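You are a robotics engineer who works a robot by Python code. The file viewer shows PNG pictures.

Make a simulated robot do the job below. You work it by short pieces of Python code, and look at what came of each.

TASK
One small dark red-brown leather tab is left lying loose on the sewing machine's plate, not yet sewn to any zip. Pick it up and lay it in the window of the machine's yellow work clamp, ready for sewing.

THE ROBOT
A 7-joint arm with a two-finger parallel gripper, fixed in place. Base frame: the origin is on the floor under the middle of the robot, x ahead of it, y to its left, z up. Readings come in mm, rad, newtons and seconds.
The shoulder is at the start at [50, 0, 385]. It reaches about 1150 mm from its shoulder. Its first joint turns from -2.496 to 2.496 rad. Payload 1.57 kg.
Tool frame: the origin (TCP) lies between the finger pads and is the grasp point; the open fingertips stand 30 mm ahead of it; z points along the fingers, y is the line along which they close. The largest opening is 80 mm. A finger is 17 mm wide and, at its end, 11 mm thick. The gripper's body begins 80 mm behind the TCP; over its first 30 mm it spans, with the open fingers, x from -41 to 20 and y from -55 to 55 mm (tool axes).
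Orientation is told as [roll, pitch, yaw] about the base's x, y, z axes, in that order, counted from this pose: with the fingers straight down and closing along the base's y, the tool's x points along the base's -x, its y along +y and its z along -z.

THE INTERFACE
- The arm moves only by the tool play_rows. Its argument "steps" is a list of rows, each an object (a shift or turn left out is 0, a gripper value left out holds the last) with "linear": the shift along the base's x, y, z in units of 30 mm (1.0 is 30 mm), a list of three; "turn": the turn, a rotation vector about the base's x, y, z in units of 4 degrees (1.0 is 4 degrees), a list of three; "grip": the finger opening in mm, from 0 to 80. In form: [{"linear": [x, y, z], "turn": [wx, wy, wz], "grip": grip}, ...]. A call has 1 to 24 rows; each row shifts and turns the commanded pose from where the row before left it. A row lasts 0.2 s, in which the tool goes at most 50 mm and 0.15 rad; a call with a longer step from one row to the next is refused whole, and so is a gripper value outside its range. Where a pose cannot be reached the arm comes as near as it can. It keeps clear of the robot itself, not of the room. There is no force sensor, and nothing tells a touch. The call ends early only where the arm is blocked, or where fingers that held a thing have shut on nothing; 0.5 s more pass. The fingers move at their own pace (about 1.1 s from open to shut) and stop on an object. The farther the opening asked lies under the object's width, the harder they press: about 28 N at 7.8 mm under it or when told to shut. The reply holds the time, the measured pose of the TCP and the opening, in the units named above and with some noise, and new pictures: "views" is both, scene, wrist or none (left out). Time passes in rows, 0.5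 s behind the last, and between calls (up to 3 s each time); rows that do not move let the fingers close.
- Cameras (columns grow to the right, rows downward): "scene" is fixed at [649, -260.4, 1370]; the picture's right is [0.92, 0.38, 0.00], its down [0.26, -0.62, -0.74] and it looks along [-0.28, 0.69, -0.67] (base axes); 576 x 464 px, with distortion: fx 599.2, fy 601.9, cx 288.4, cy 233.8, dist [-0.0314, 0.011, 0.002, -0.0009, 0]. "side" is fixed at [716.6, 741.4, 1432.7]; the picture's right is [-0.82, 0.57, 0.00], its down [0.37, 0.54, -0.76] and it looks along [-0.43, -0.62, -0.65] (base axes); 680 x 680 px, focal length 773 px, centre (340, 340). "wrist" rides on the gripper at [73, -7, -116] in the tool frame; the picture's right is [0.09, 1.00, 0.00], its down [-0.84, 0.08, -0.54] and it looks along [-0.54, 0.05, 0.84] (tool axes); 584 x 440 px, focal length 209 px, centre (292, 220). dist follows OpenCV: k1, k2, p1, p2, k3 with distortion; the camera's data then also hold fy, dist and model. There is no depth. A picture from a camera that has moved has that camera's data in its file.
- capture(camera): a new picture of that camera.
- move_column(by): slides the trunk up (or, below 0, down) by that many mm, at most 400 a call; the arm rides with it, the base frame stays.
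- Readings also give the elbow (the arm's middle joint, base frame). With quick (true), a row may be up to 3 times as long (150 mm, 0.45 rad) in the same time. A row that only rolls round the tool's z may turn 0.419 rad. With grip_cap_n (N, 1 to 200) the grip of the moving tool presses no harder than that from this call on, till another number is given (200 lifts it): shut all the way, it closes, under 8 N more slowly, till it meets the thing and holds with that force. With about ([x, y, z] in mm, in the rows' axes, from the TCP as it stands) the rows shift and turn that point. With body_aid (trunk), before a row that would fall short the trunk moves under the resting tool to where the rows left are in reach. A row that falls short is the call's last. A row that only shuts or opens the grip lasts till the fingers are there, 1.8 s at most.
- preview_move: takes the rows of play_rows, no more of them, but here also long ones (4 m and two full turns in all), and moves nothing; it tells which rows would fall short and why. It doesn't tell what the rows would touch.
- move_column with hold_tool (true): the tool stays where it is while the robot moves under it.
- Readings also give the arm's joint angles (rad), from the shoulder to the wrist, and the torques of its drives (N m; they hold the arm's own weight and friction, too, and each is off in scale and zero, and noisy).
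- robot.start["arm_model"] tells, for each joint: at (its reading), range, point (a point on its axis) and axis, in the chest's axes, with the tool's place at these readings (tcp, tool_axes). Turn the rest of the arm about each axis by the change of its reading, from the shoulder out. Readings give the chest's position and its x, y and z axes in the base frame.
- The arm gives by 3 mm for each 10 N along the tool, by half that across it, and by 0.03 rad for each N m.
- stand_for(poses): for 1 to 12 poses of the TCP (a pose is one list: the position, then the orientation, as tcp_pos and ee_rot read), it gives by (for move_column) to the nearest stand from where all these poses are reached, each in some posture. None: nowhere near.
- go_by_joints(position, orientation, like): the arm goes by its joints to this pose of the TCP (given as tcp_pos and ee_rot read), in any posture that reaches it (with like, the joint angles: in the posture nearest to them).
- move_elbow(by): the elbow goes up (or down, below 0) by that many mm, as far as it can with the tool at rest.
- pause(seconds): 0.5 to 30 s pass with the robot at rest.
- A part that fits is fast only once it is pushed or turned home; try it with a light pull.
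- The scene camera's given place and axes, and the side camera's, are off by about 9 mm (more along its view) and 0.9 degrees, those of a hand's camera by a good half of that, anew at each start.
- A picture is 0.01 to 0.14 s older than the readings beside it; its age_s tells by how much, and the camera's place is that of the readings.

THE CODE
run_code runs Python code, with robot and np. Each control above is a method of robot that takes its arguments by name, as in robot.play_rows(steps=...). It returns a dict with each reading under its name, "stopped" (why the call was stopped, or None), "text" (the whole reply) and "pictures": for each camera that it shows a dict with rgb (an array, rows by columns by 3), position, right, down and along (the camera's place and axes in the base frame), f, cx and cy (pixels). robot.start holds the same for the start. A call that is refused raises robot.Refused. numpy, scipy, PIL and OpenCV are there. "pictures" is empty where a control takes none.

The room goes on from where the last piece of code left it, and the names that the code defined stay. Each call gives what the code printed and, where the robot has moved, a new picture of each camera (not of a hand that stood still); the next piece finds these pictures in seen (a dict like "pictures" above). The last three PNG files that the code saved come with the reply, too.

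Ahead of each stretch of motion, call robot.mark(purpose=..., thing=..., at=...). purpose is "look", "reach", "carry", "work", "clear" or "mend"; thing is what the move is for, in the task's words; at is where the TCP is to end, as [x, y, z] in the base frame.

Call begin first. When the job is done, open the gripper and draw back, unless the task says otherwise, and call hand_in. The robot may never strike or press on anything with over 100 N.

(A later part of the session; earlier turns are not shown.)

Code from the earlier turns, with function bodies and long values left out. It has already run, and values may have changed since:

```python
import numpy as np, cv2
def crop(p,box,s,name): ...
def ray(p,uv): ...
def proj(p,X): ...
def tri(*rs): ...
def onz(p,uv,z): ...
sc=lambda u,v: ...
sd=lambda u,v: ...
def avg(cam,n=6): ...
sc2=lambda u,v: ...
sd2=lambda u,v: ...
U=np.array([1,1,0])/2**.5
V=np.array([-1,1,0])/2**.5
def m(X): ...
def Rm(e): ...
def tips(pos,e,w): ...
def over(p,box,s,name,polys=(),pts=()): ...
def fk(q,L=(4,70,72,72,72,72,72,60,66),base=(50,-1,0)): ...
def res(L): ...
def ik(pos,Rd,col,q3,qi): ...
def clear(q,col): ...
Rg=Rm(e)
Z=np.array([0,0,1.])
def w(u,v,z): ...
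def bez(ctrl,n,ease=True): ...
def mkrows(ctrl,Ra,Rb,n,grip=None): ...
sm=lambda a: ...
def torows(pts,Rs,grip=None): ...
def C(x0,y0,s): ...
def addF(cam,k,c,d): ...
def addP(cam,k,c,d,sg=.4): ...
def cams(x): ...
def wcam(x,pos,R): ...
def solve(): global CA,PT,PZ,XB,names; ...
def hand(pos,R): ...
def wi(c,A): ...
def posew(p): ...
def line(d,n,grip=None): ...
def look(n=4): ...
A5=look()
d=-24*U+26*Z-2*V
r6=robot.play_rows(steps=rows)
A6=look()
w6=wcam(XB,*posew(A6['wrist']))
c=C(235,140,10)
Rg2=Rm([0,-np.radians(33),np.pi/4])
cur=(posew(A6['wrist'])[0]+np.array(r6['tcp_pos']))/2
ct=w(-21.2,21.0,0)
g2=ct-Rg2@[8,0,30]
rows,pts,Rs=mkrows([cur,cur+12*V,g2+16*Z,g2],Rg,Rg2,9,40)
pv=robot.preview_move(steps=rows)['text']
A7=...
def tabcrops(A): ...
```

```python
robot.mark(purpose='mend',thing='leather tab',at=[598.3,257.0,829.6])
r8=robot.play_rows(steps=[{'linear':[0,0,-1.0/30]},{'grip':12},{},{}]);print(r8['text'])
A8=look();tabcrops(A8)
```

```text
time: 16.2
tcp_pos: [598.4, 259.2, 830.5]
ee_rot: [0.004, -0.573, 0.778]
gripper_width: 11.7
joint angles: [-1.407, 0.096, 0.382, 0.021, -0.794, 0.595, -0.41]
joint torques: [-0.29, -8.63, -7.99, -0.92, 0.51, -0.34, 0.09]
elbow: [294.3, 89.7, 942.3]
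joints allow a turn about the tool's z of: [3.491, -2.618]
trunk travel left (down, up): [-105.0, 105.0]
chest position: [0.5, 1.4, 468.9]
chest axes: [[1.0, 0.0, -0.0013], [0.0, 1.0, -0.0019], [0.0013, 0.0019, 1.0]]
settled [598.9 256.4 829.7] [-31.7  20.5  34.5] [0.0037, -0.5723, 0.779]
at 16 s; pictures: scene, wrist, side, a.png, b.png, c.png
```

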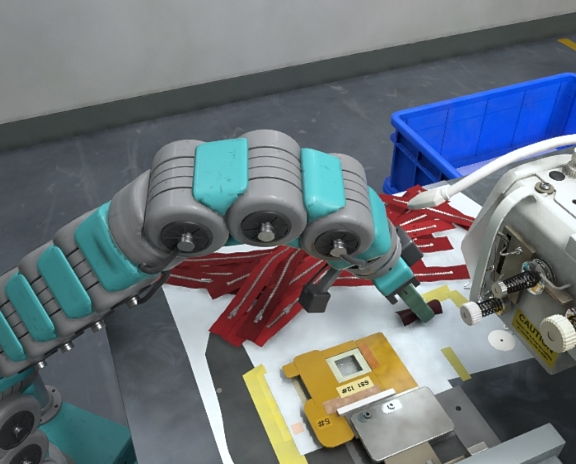

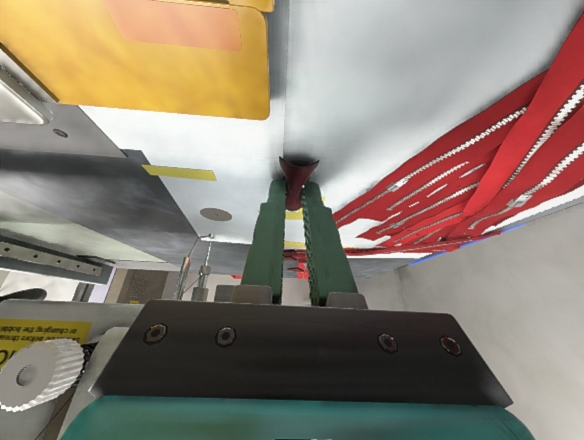

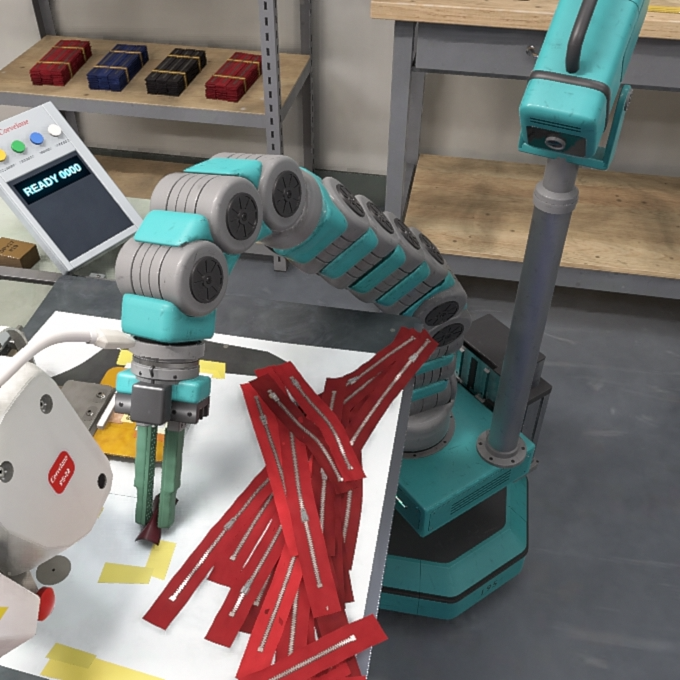

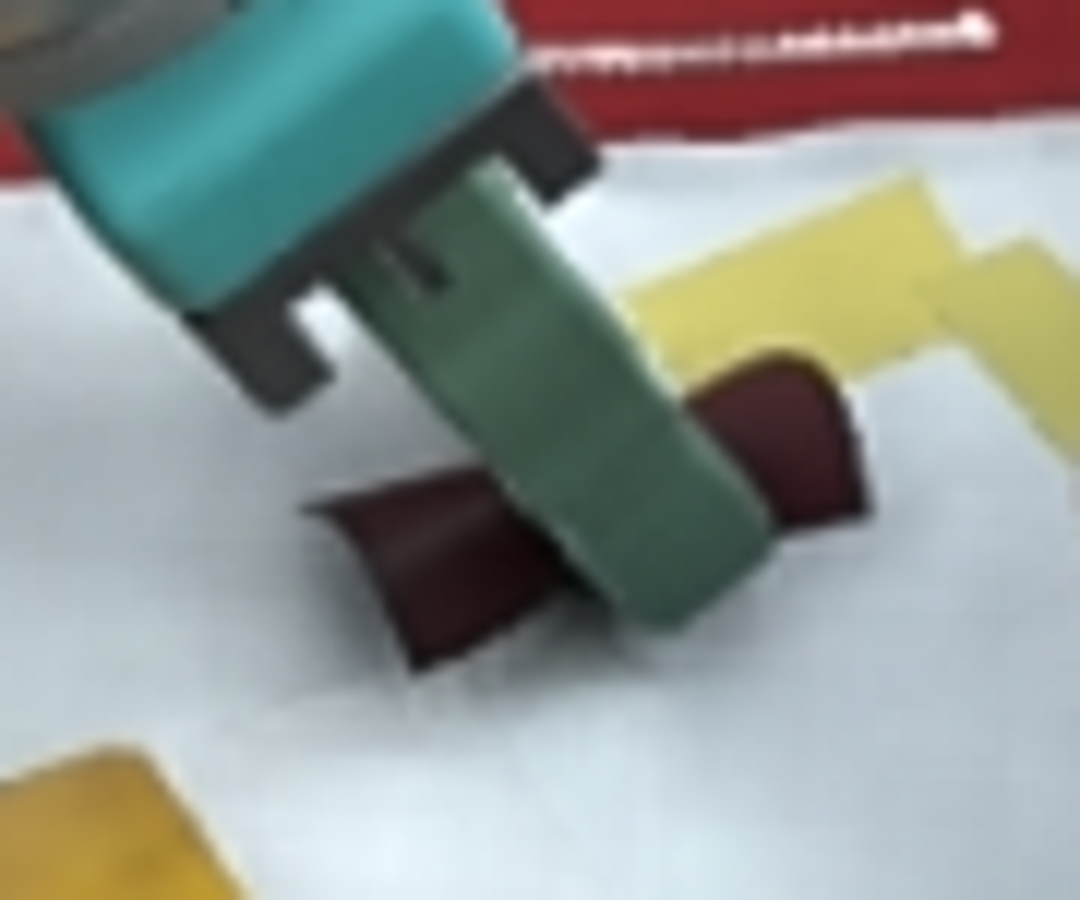

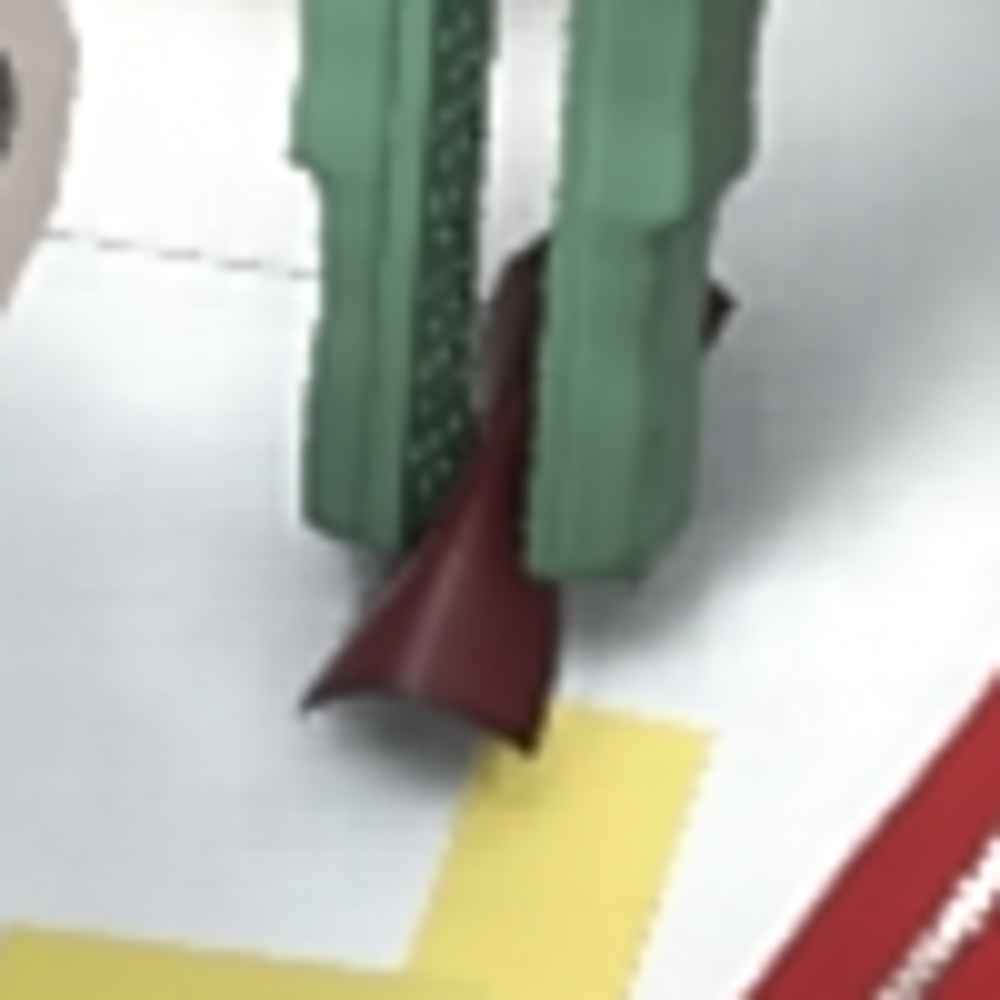

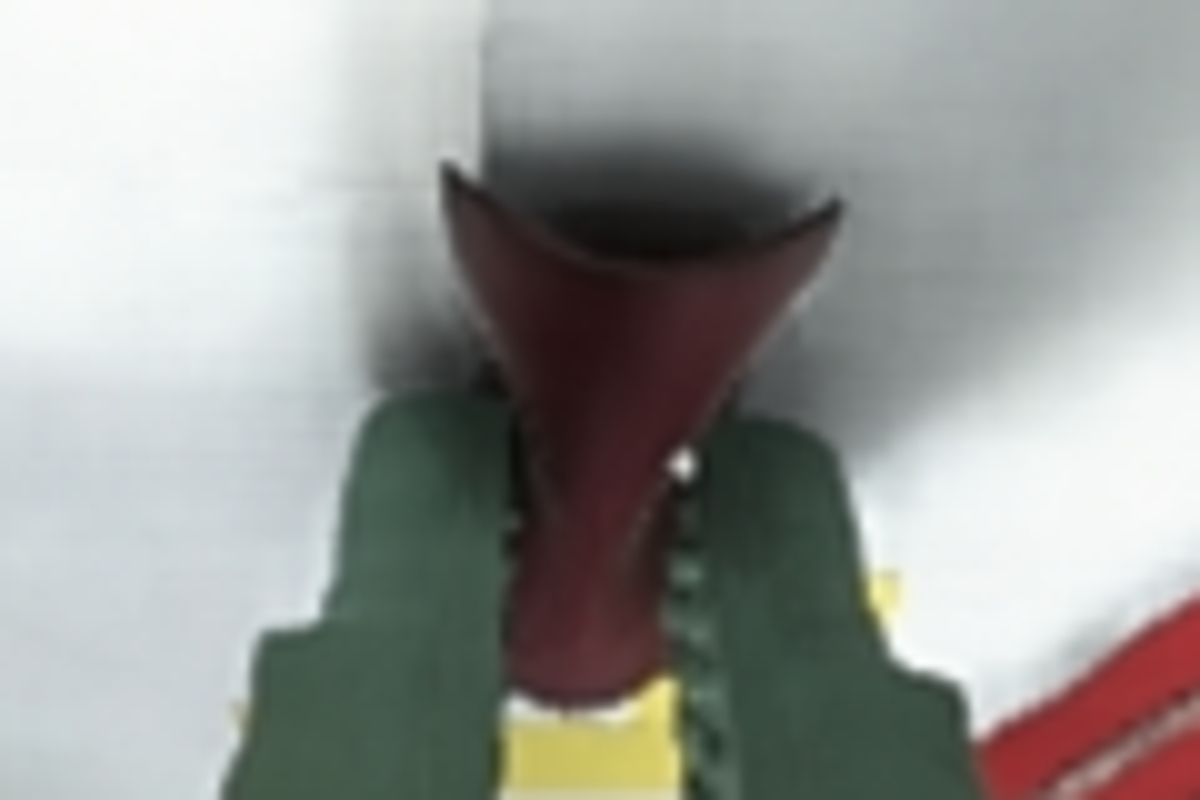

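```python
cur=np.array([598.5,257.2,829.8])
d=-20*U+27*Z-7*V
rows,_,_=mkrows([np.zeros(3),12*Z-2*U,d+10*U-5*Z+3*V,d],Rg2,Rg2,8)
robot.mark(purpose='carry',thing='leather tab',at=[float(x) for x in cur+d])
r9=robot.play_rows(steps=[{'grip':7.5}]+rows);print(r9['text'])
A9=look()
crop(A9['scene'],(360,270,450,345),12,'a.png');crop(A9['side'],(100,440,200,540),10,'b.png');crop(A9['wrist'],(235,140,355,220),10,'c.png')
```

```text
time: 18.8
tcp_pos: [588.6, 239.6, 856.8]
ee_rot: [-0.001, -0.576, 0.781]
gripper_width: 6.7
joint angles: [-1.251, 0.108, 0.332, 0.023, -0.661, 0.618, -0.422]
joint torques: [-0.59, -10.72, -6.95, -1.4, 0.65, -0.65, -0.02]
elbow: [288.8, 80.2, 953.6]
joints allow a turn about the tool's z of: [3.491, -2.618]
trunk travel left (down, up): [-105.0, 105.0]
chest position: [0.5, 1.3, 469.3]
chest axes: [[1.0, 0.0, -0.0014], [0.0, 1.0, -0.0018], [0.0014, 0.0018, 1.0]]
settled [587.6 239.2 856. ] [-51.8  16.2  60.8] [-0.0005, -0.576, 0.7784]
at 19 s; pictures: scene, wrist, side, a.png, b.png, c.png
```

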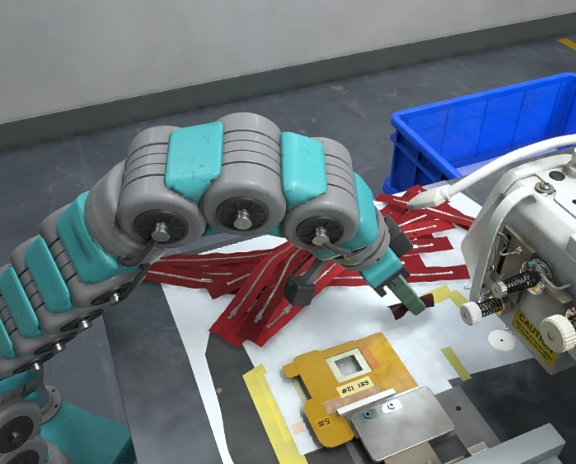

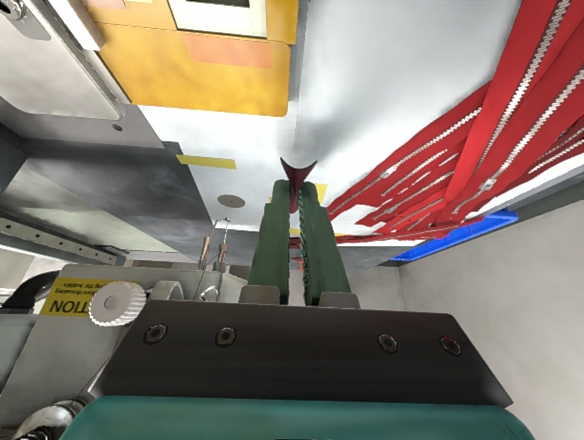

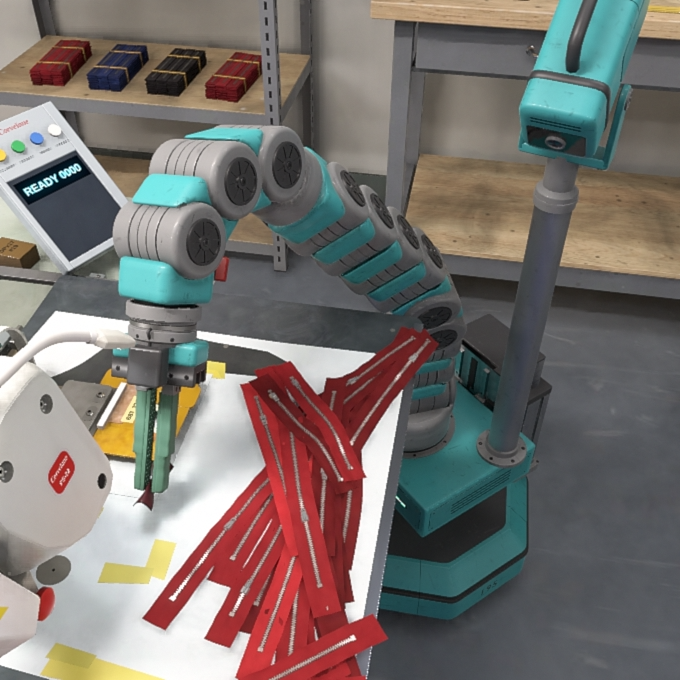

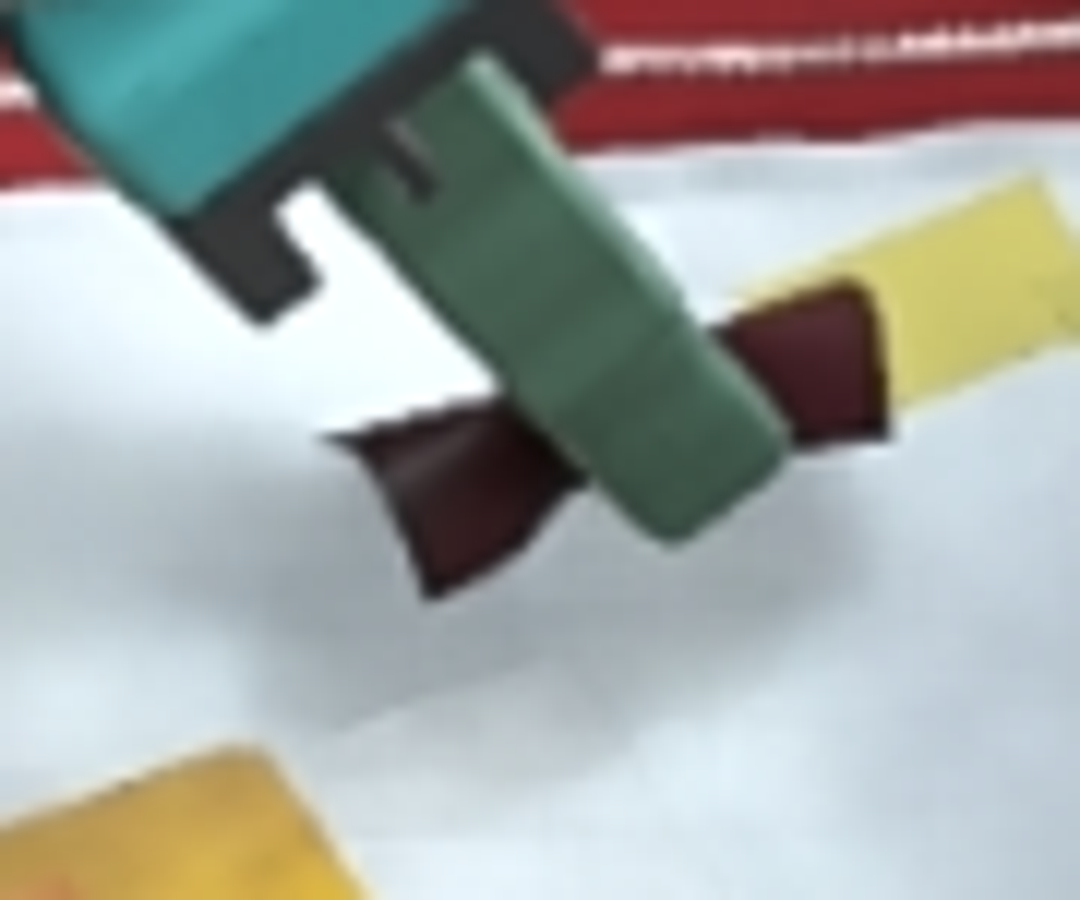

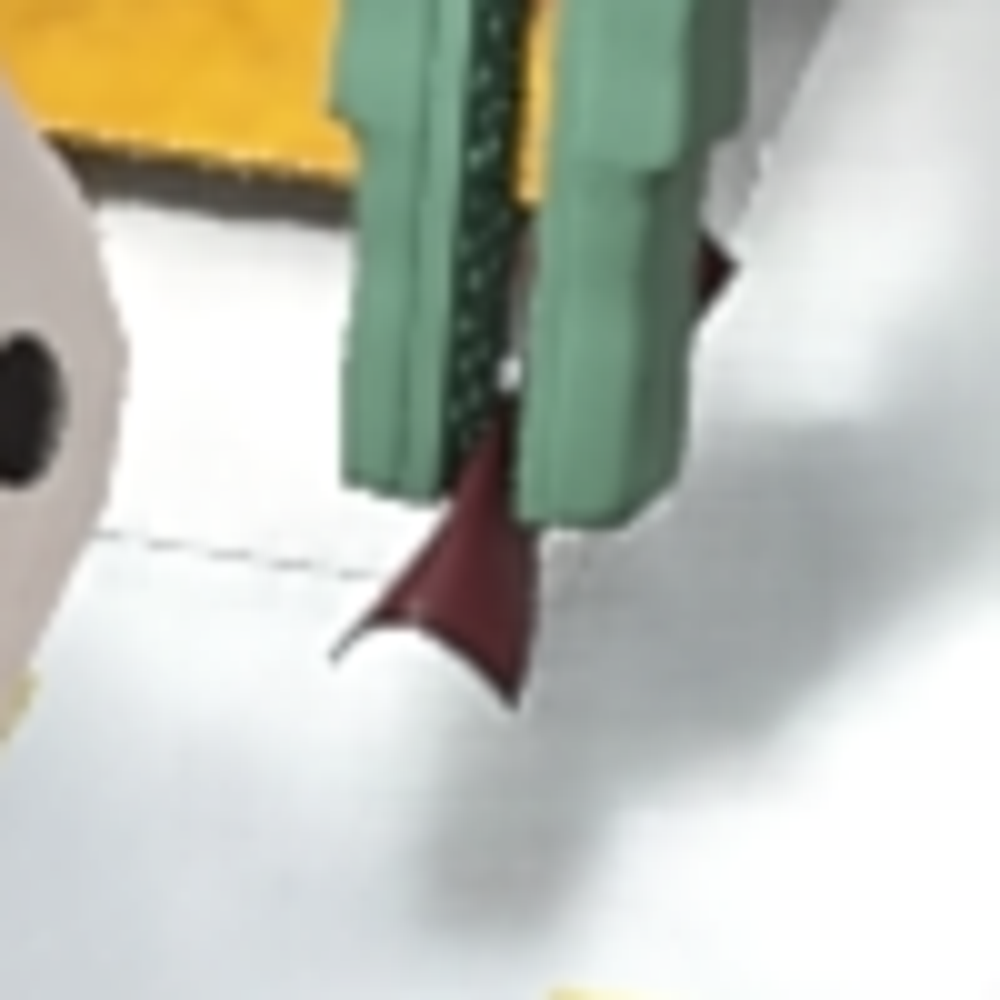

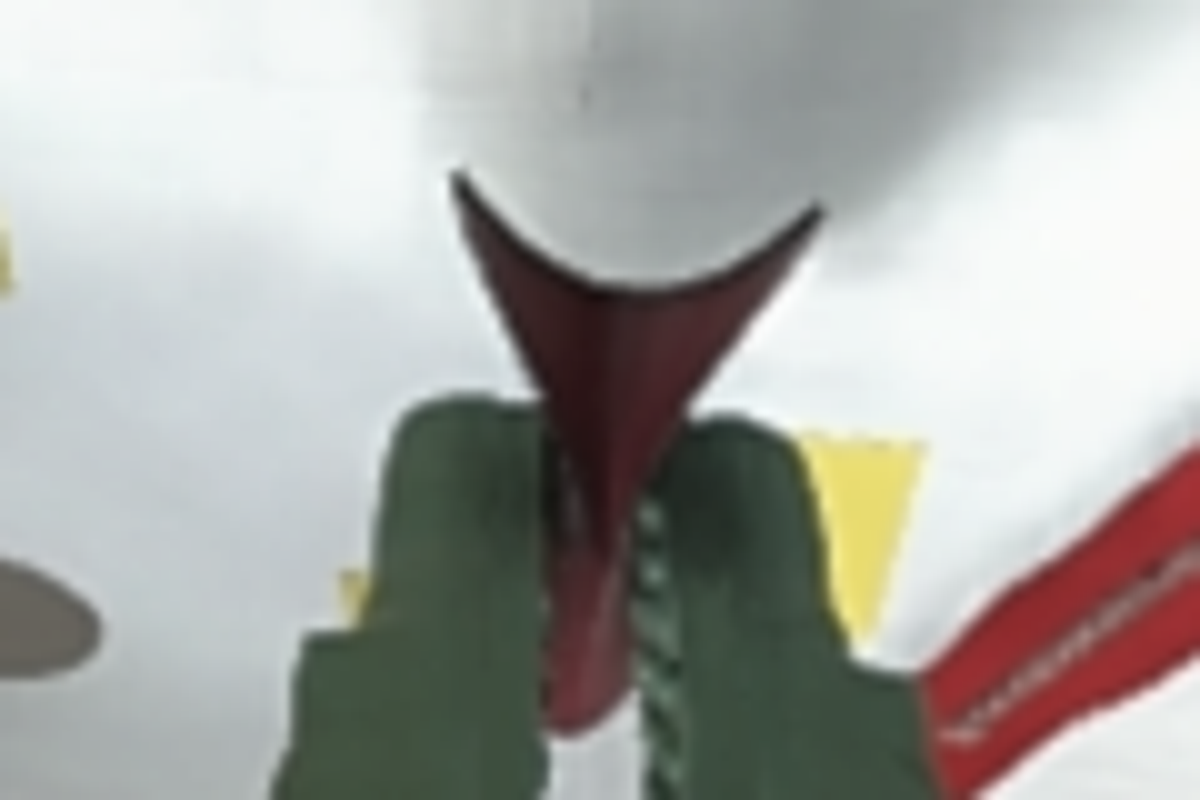

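```python
pw,Rw=posew(A9['wrist']);p9=(pw+np.array(r9['tcp_pos']))/2;w9=wcam(XB,p9,Rw)
a=C(360,270,12);b=C(100,440,10);c=C(235,140,10)
H={'A':tri(ray(CA['scene'],a(315,437)),ray(CA['side'],b(742,264)),ray(w9,c(826,205))),
'B':tri(ray(CA['scene'],a(427,603)),ray(w9,c(453,170))),
'D':tri(ray(CA['scene'],a(892,438)),ray(CA['side'],b(330,662)))}
for k,(X,e) in H.items():print(k,m(X),np.array(e))
print('C',m(onz(CA['side'],b(517,712),H['D'][0][2])))
print('tcp',m(p9),'corner',m(p9+Rw@[8,0,30]))
# fingertips seen by the side camera
for s,uv in((-1,(440,500)),(1,(520,522))):
    X=p9+Rw@[-8,s*3.4,30];print(m(X),m(onz(CA['side'],b(*uv),X[2])))
WC=np.mean([PT['wo%d'%i] for i in(1,2,3,4)],0);print(WC,m(WC))
```

```text
A [-67.7  27.5  34.4] [0.5 0.3 0.6]
B [-67.3   5.1  33.3] [0.3 0.3]
D [-13.9   5.2  34.3] [0. 0.]
C [-11.7  24.8  34.3]
tcp [-51.3  16.   61.2] corner [-41.7  15.9  31.7]
[-28.3  12.4  40.4] [-29.8  11.1  40.4]
[-28.3  19.2  40.4] [-28.7  19.6  40.4]
[550.7 150.2 814.5] [-140.9  -20.6   19.3]
at 19 s; pictures: none, as the robot has not moved
```

```python
d=-100.7*U-36.4*V+(845.0-p9[2])*Z
Rg3=Rm([0,-np.radians(33),np.radians(46)])
rows,pts,_=mkrows([np.zeros(3),-40*U-14*V+6*Z,d+20*Z,d],Rg2,Rg3,14)
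pv=robot.preview_move(steps=rows)['text'];print(pv,m(p9+d))
if 'every row' in pv:
    robot.mark(purpose='carry',thing='leather tab',at=[float(x) for x in p9+d])
    r10=robot.play_rows(steps=rows);print(r10['text'])
    A10=look()
win=[[PT['wo%d'%i] for i in(1,2,3,4)]]
def wincrops(A):
    over(wi('scene',A),(305,325,395,400),12,'a.png',win);over(wi('side',A),(112,375,202,460),12,'b.png',win);crop(A['wrist'],(235,140,355,220),10,'c.png')
wincrops(A10)
```

```text
every row is in reach [-152.   -20.4   49.8]
time: 22.1
tcp_pos: [542.3, 142.2, 845.8]
ee_rot: [-0.004, -0.577, 0.795]
gripper_width: 6.7
joint angles: [-1.089, -0.028, 0.354, 0.182, -0.777, 0.564, -0.297]
joint torques: [-0.63, -6.28, -6.36, 1.17, 0.42, -0.75, 0.13]
elbow: [248.1, -57.2, 965.5]
joints allow a turn about the tool's z of: [3.491, -2.967]
trunk travel left (down, up): [-105.0, 105.0]
chest position: [0.4, 0.9, 469.3]
chest axes: [[1.0, 0.0, -0.001], [0.0, 1.0, -0.0009], [0.001, 0.0009, 1.0]]
settled [543.5 142.3 844.4] [-151.6  -21.1   49.3] [-0.0047, -0.5773, 0.7969]
at 22 s; pictures: scene, wrist, side, a.png, b.png, c.png
```

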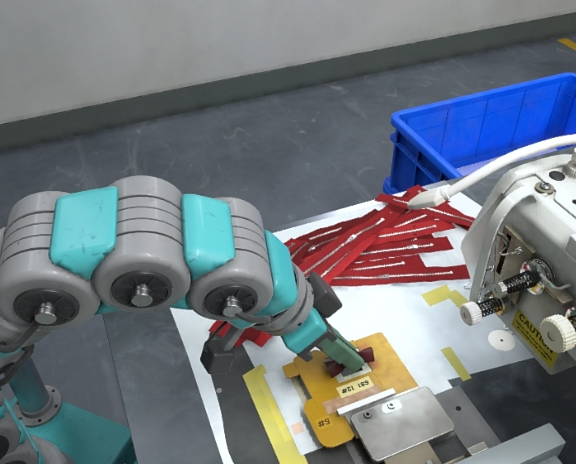

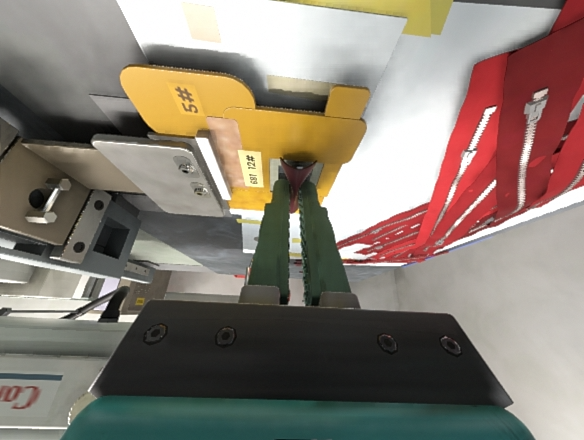

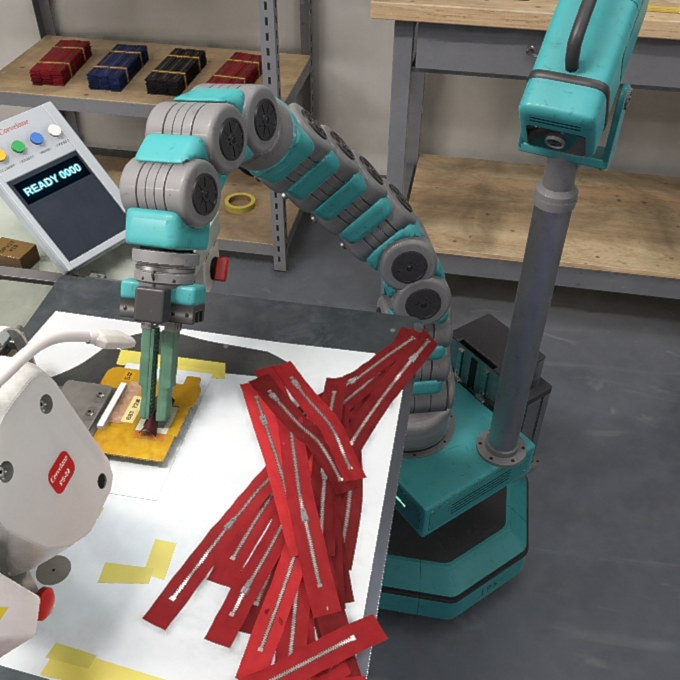

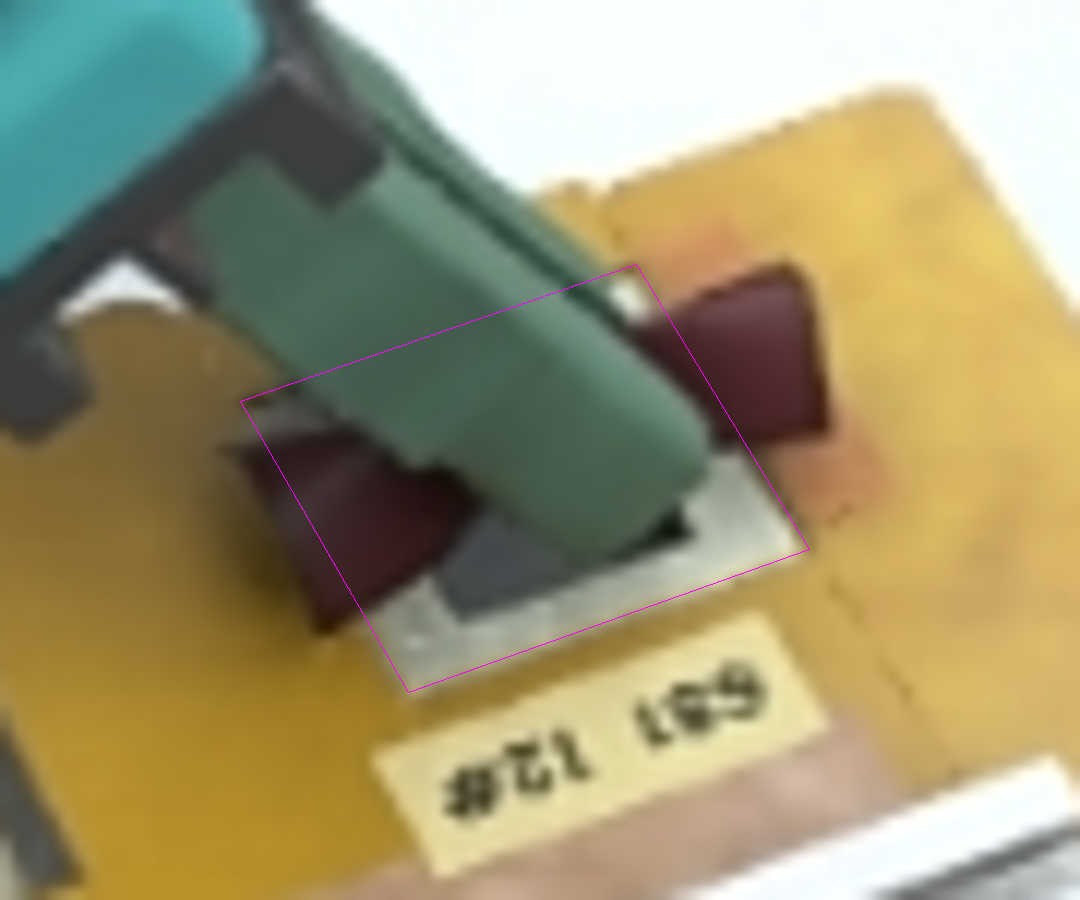

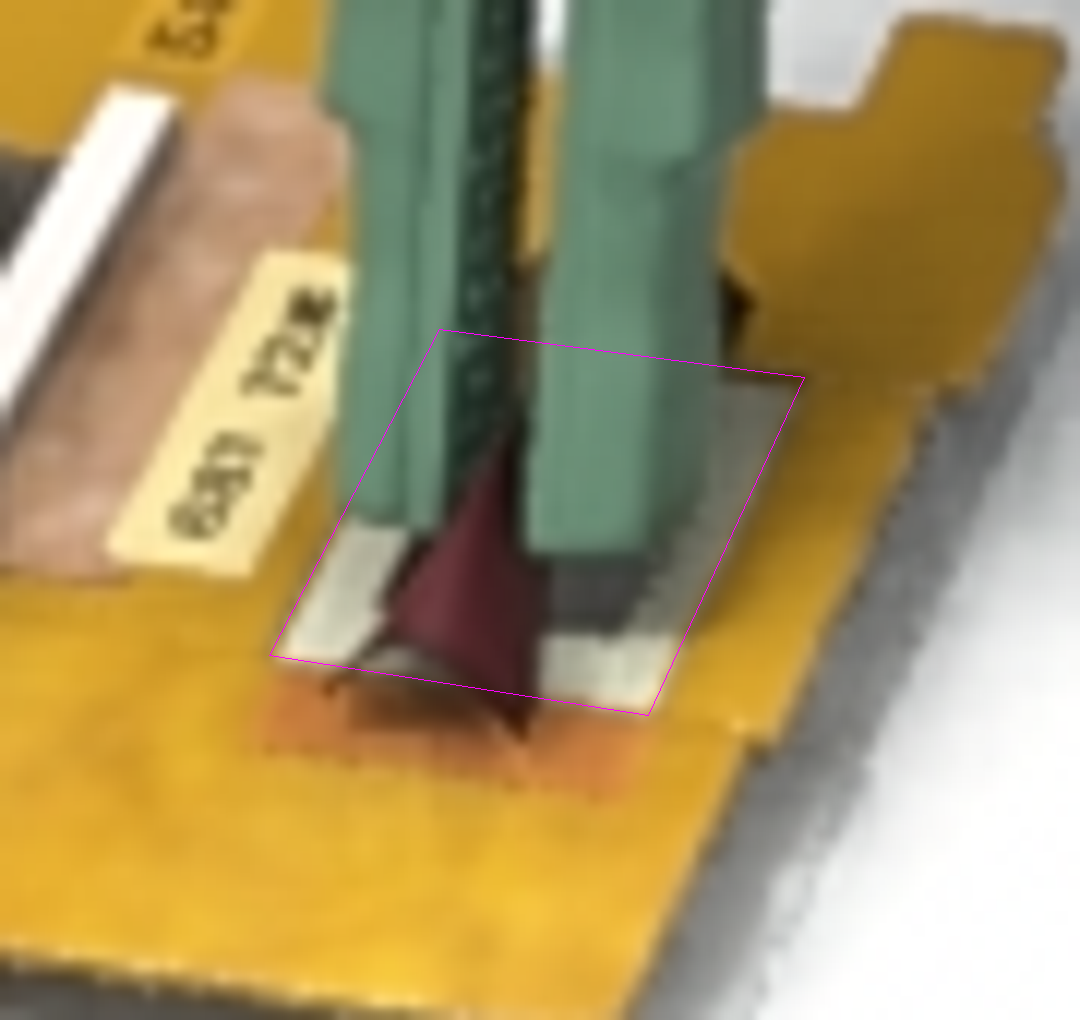

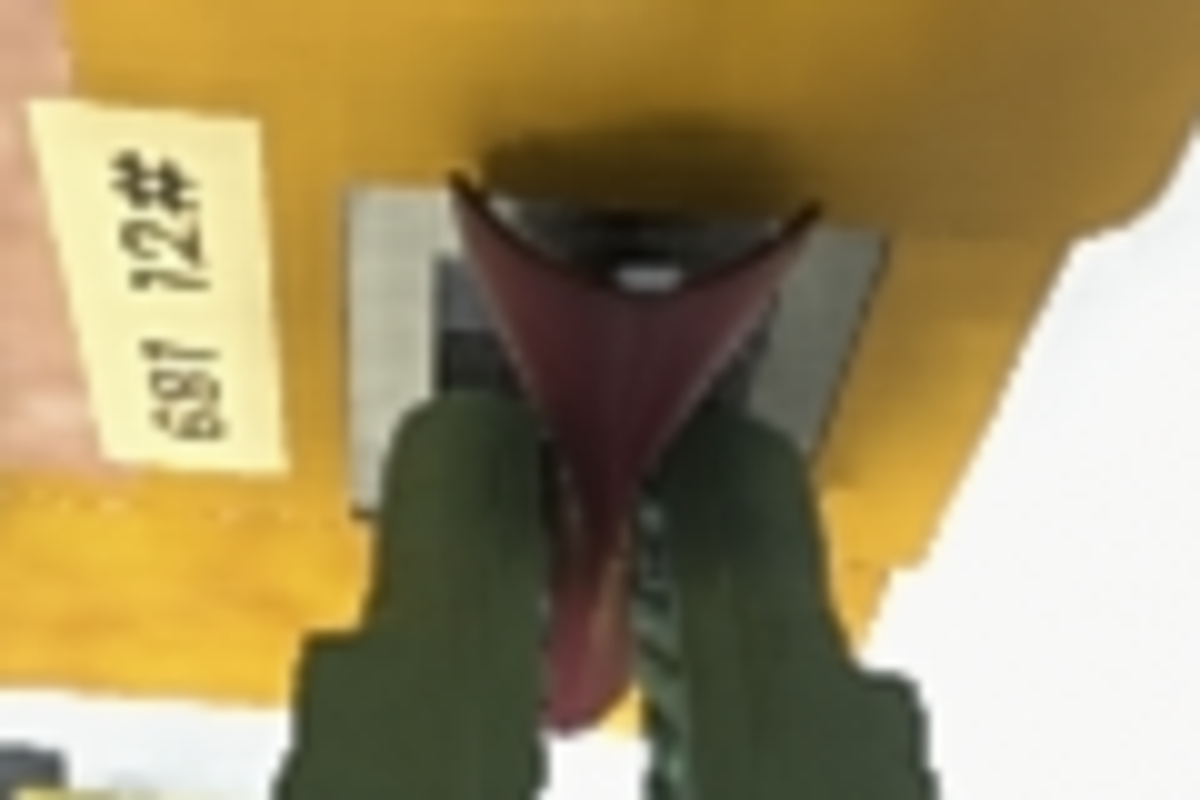

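```python
robot.mark(purpose='clear',thing='leather tab',at=[543.0,142.3,844.3])
r11=robot.play_rows(steps=[{'linear':[0,0,-0.8/30]},{'grip':40},{}]);print(r11['text'])
A11=look();wincrops(A11)
```

```text
time: 23.4
tcp_pos: [542.2, 142.3, 844.5]
ee_rot: [-0.002, -0.575, 0.802]
gripper_width: 39.8
joint angles: [-1.091, -0.028, 0.356, 0.18, -0.775, 0.565, -0.305]
joint torques: [-0.12, -7.03, -6.63, -1.51, 0.39, -0.43, 0.07]
elbow: [248.2, -58.1, 965.5]
joints allow a turn about the tool's z of: [3.491, -2.967]
trunk travel left (down, up): [-105.0, 105.0]
chest position: [0.4, 0.9, 469.3]
chest axes: [[1.0, 0.0, -0.001], [0.0, 1.0, -0.0009], [0.001, 0.0009, 1.0]]
settled [543.1 142.4 843.4] [-151.8  -20.7   48.3] [-0.0017, -0.5731, 0.8034]
at 23 s; pictures: scene, wrist, side, a.png, b.png, c.png
```

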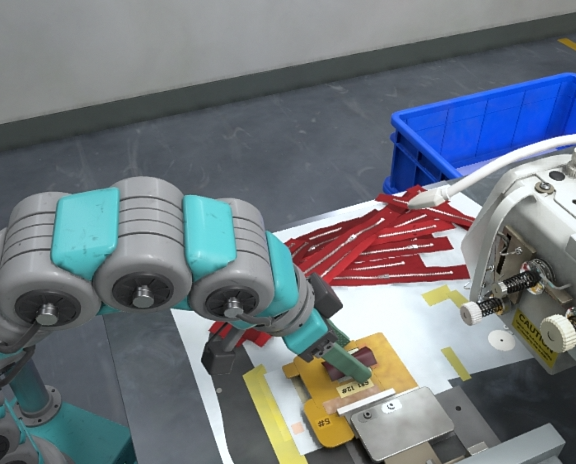

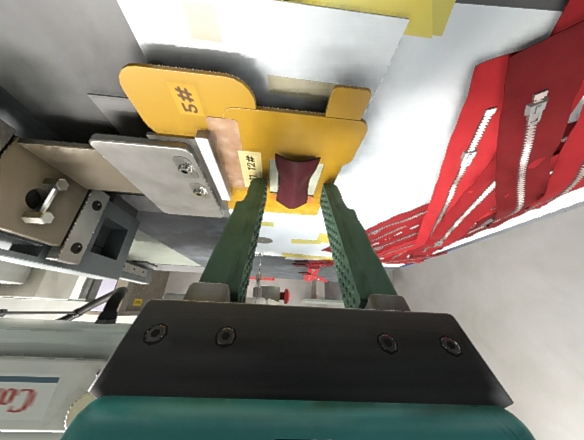

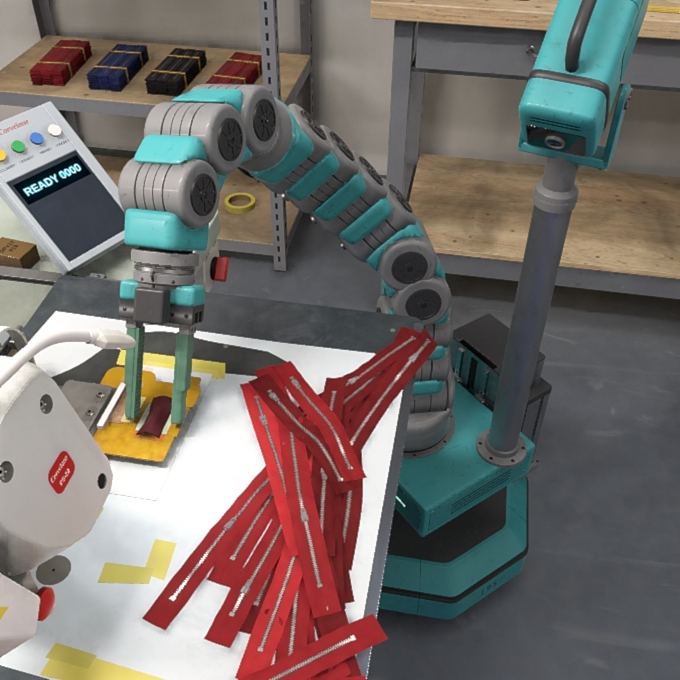

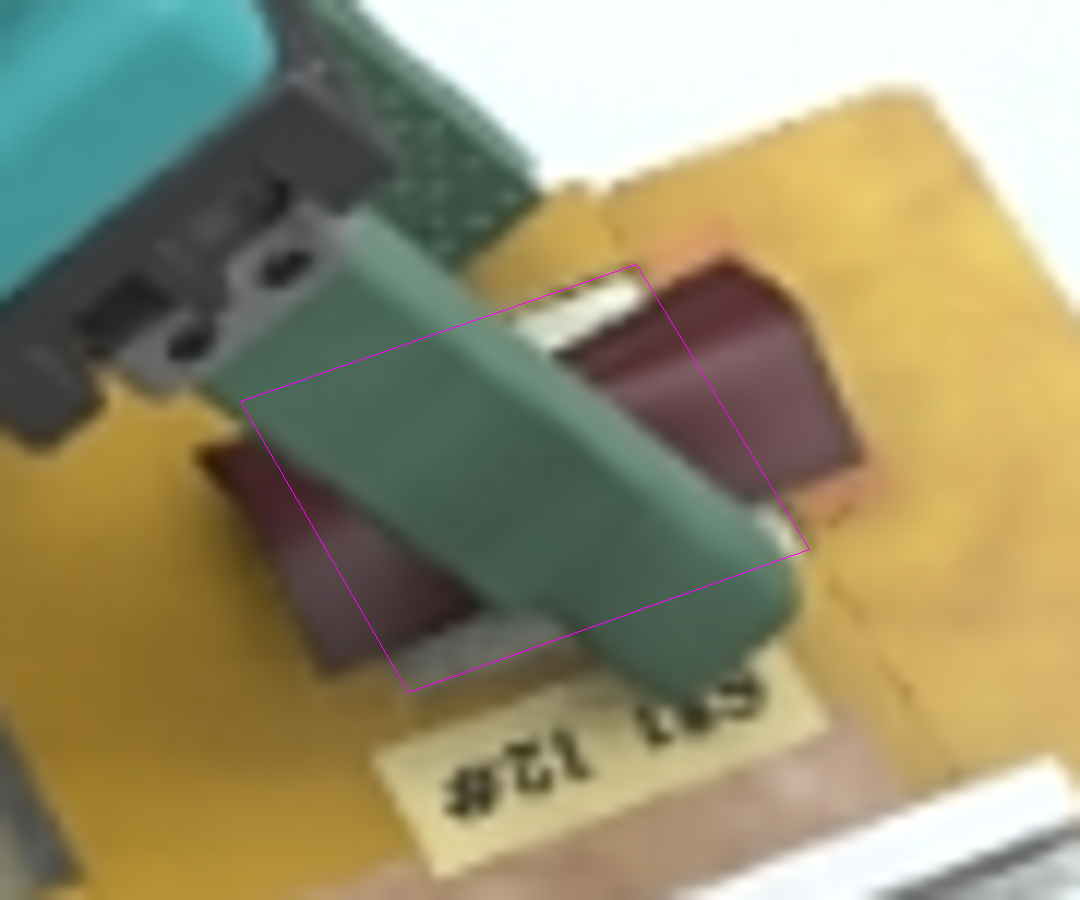

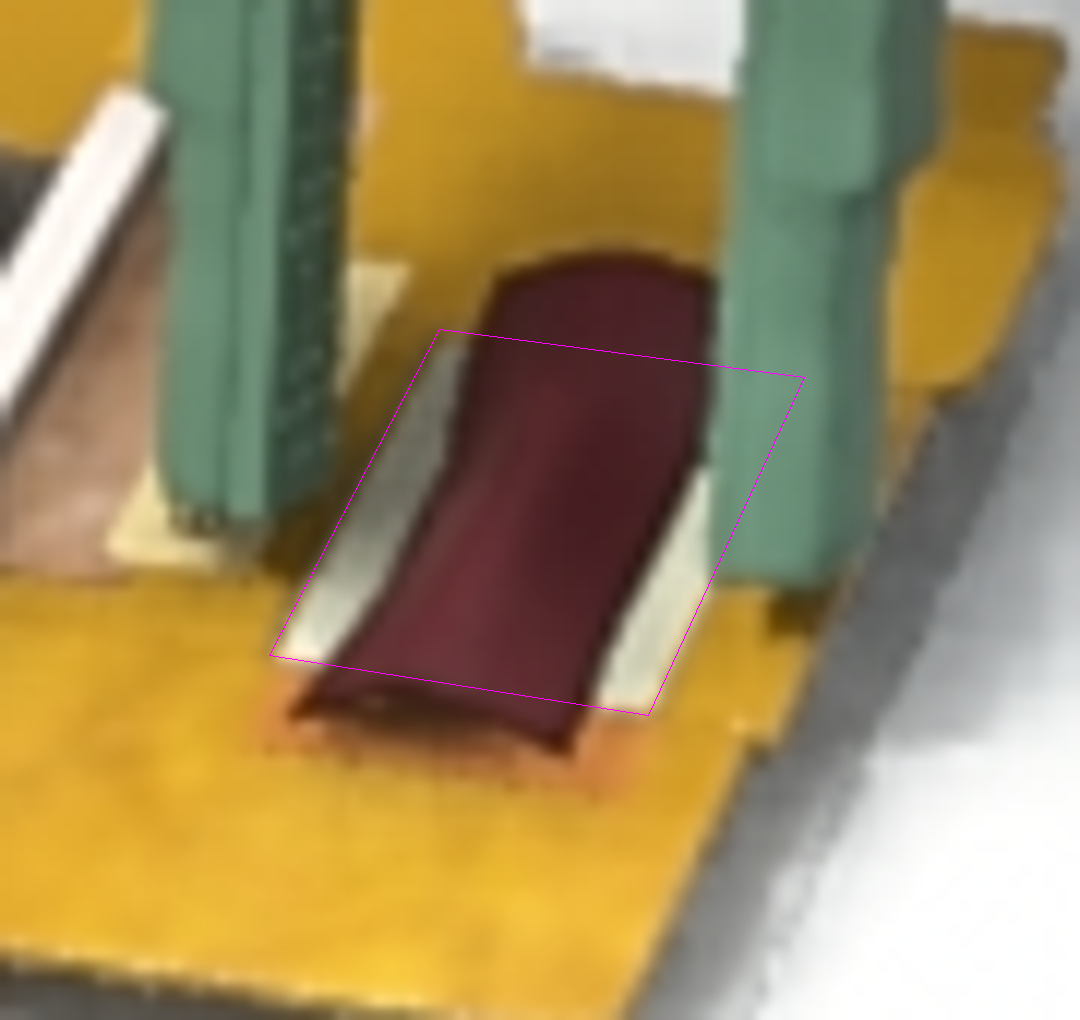

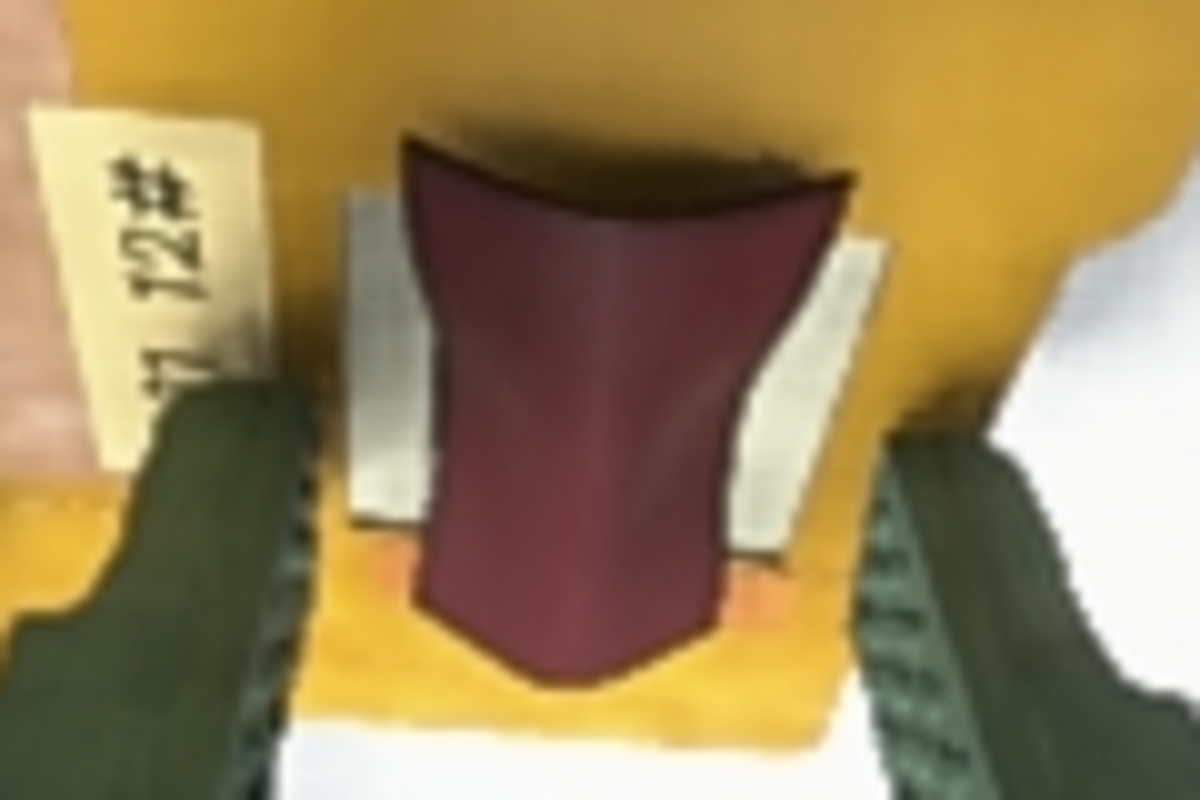

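```python
r12=robot.pause(seconds=2);print(r12['text'])
A12=look(6);wincrops(A12)
crop(A12['wrist'],(260,145,335,215),16,'c.png')
```

```text
time: 25.4
tcp_pos: [542.2, 142.3, 844.5]
ee_rot: [-0.002, -0.575, 0.802]
gripper_width: 39.8
joint angles: [-1.091, -0.028, 0.356, 0.18, -0.775, 0.565, -0.305]
joint torques: [-0.19, -5.55, -6.8, -1.31, 0.38, -0.47, 0.12]
elbow: [248.2, -58.1, 965.5]
trunk travel left (down, up): [-105.0, 105.0]
chest position: [0.4, 0.9, 469.3]
chest axes: [[1.0, 0.0, -0.001], [0.0, 1.0, -0.0009], [0.001, 0.0009, 1.0]]
settled [543.1 142.4 843.4] [-151.8  -20.7   48.2] [-0.0016, -0.5731, 0.8034]
at 25 s; pictures: scene, wrist, side, a.png, b.png, c.png
```

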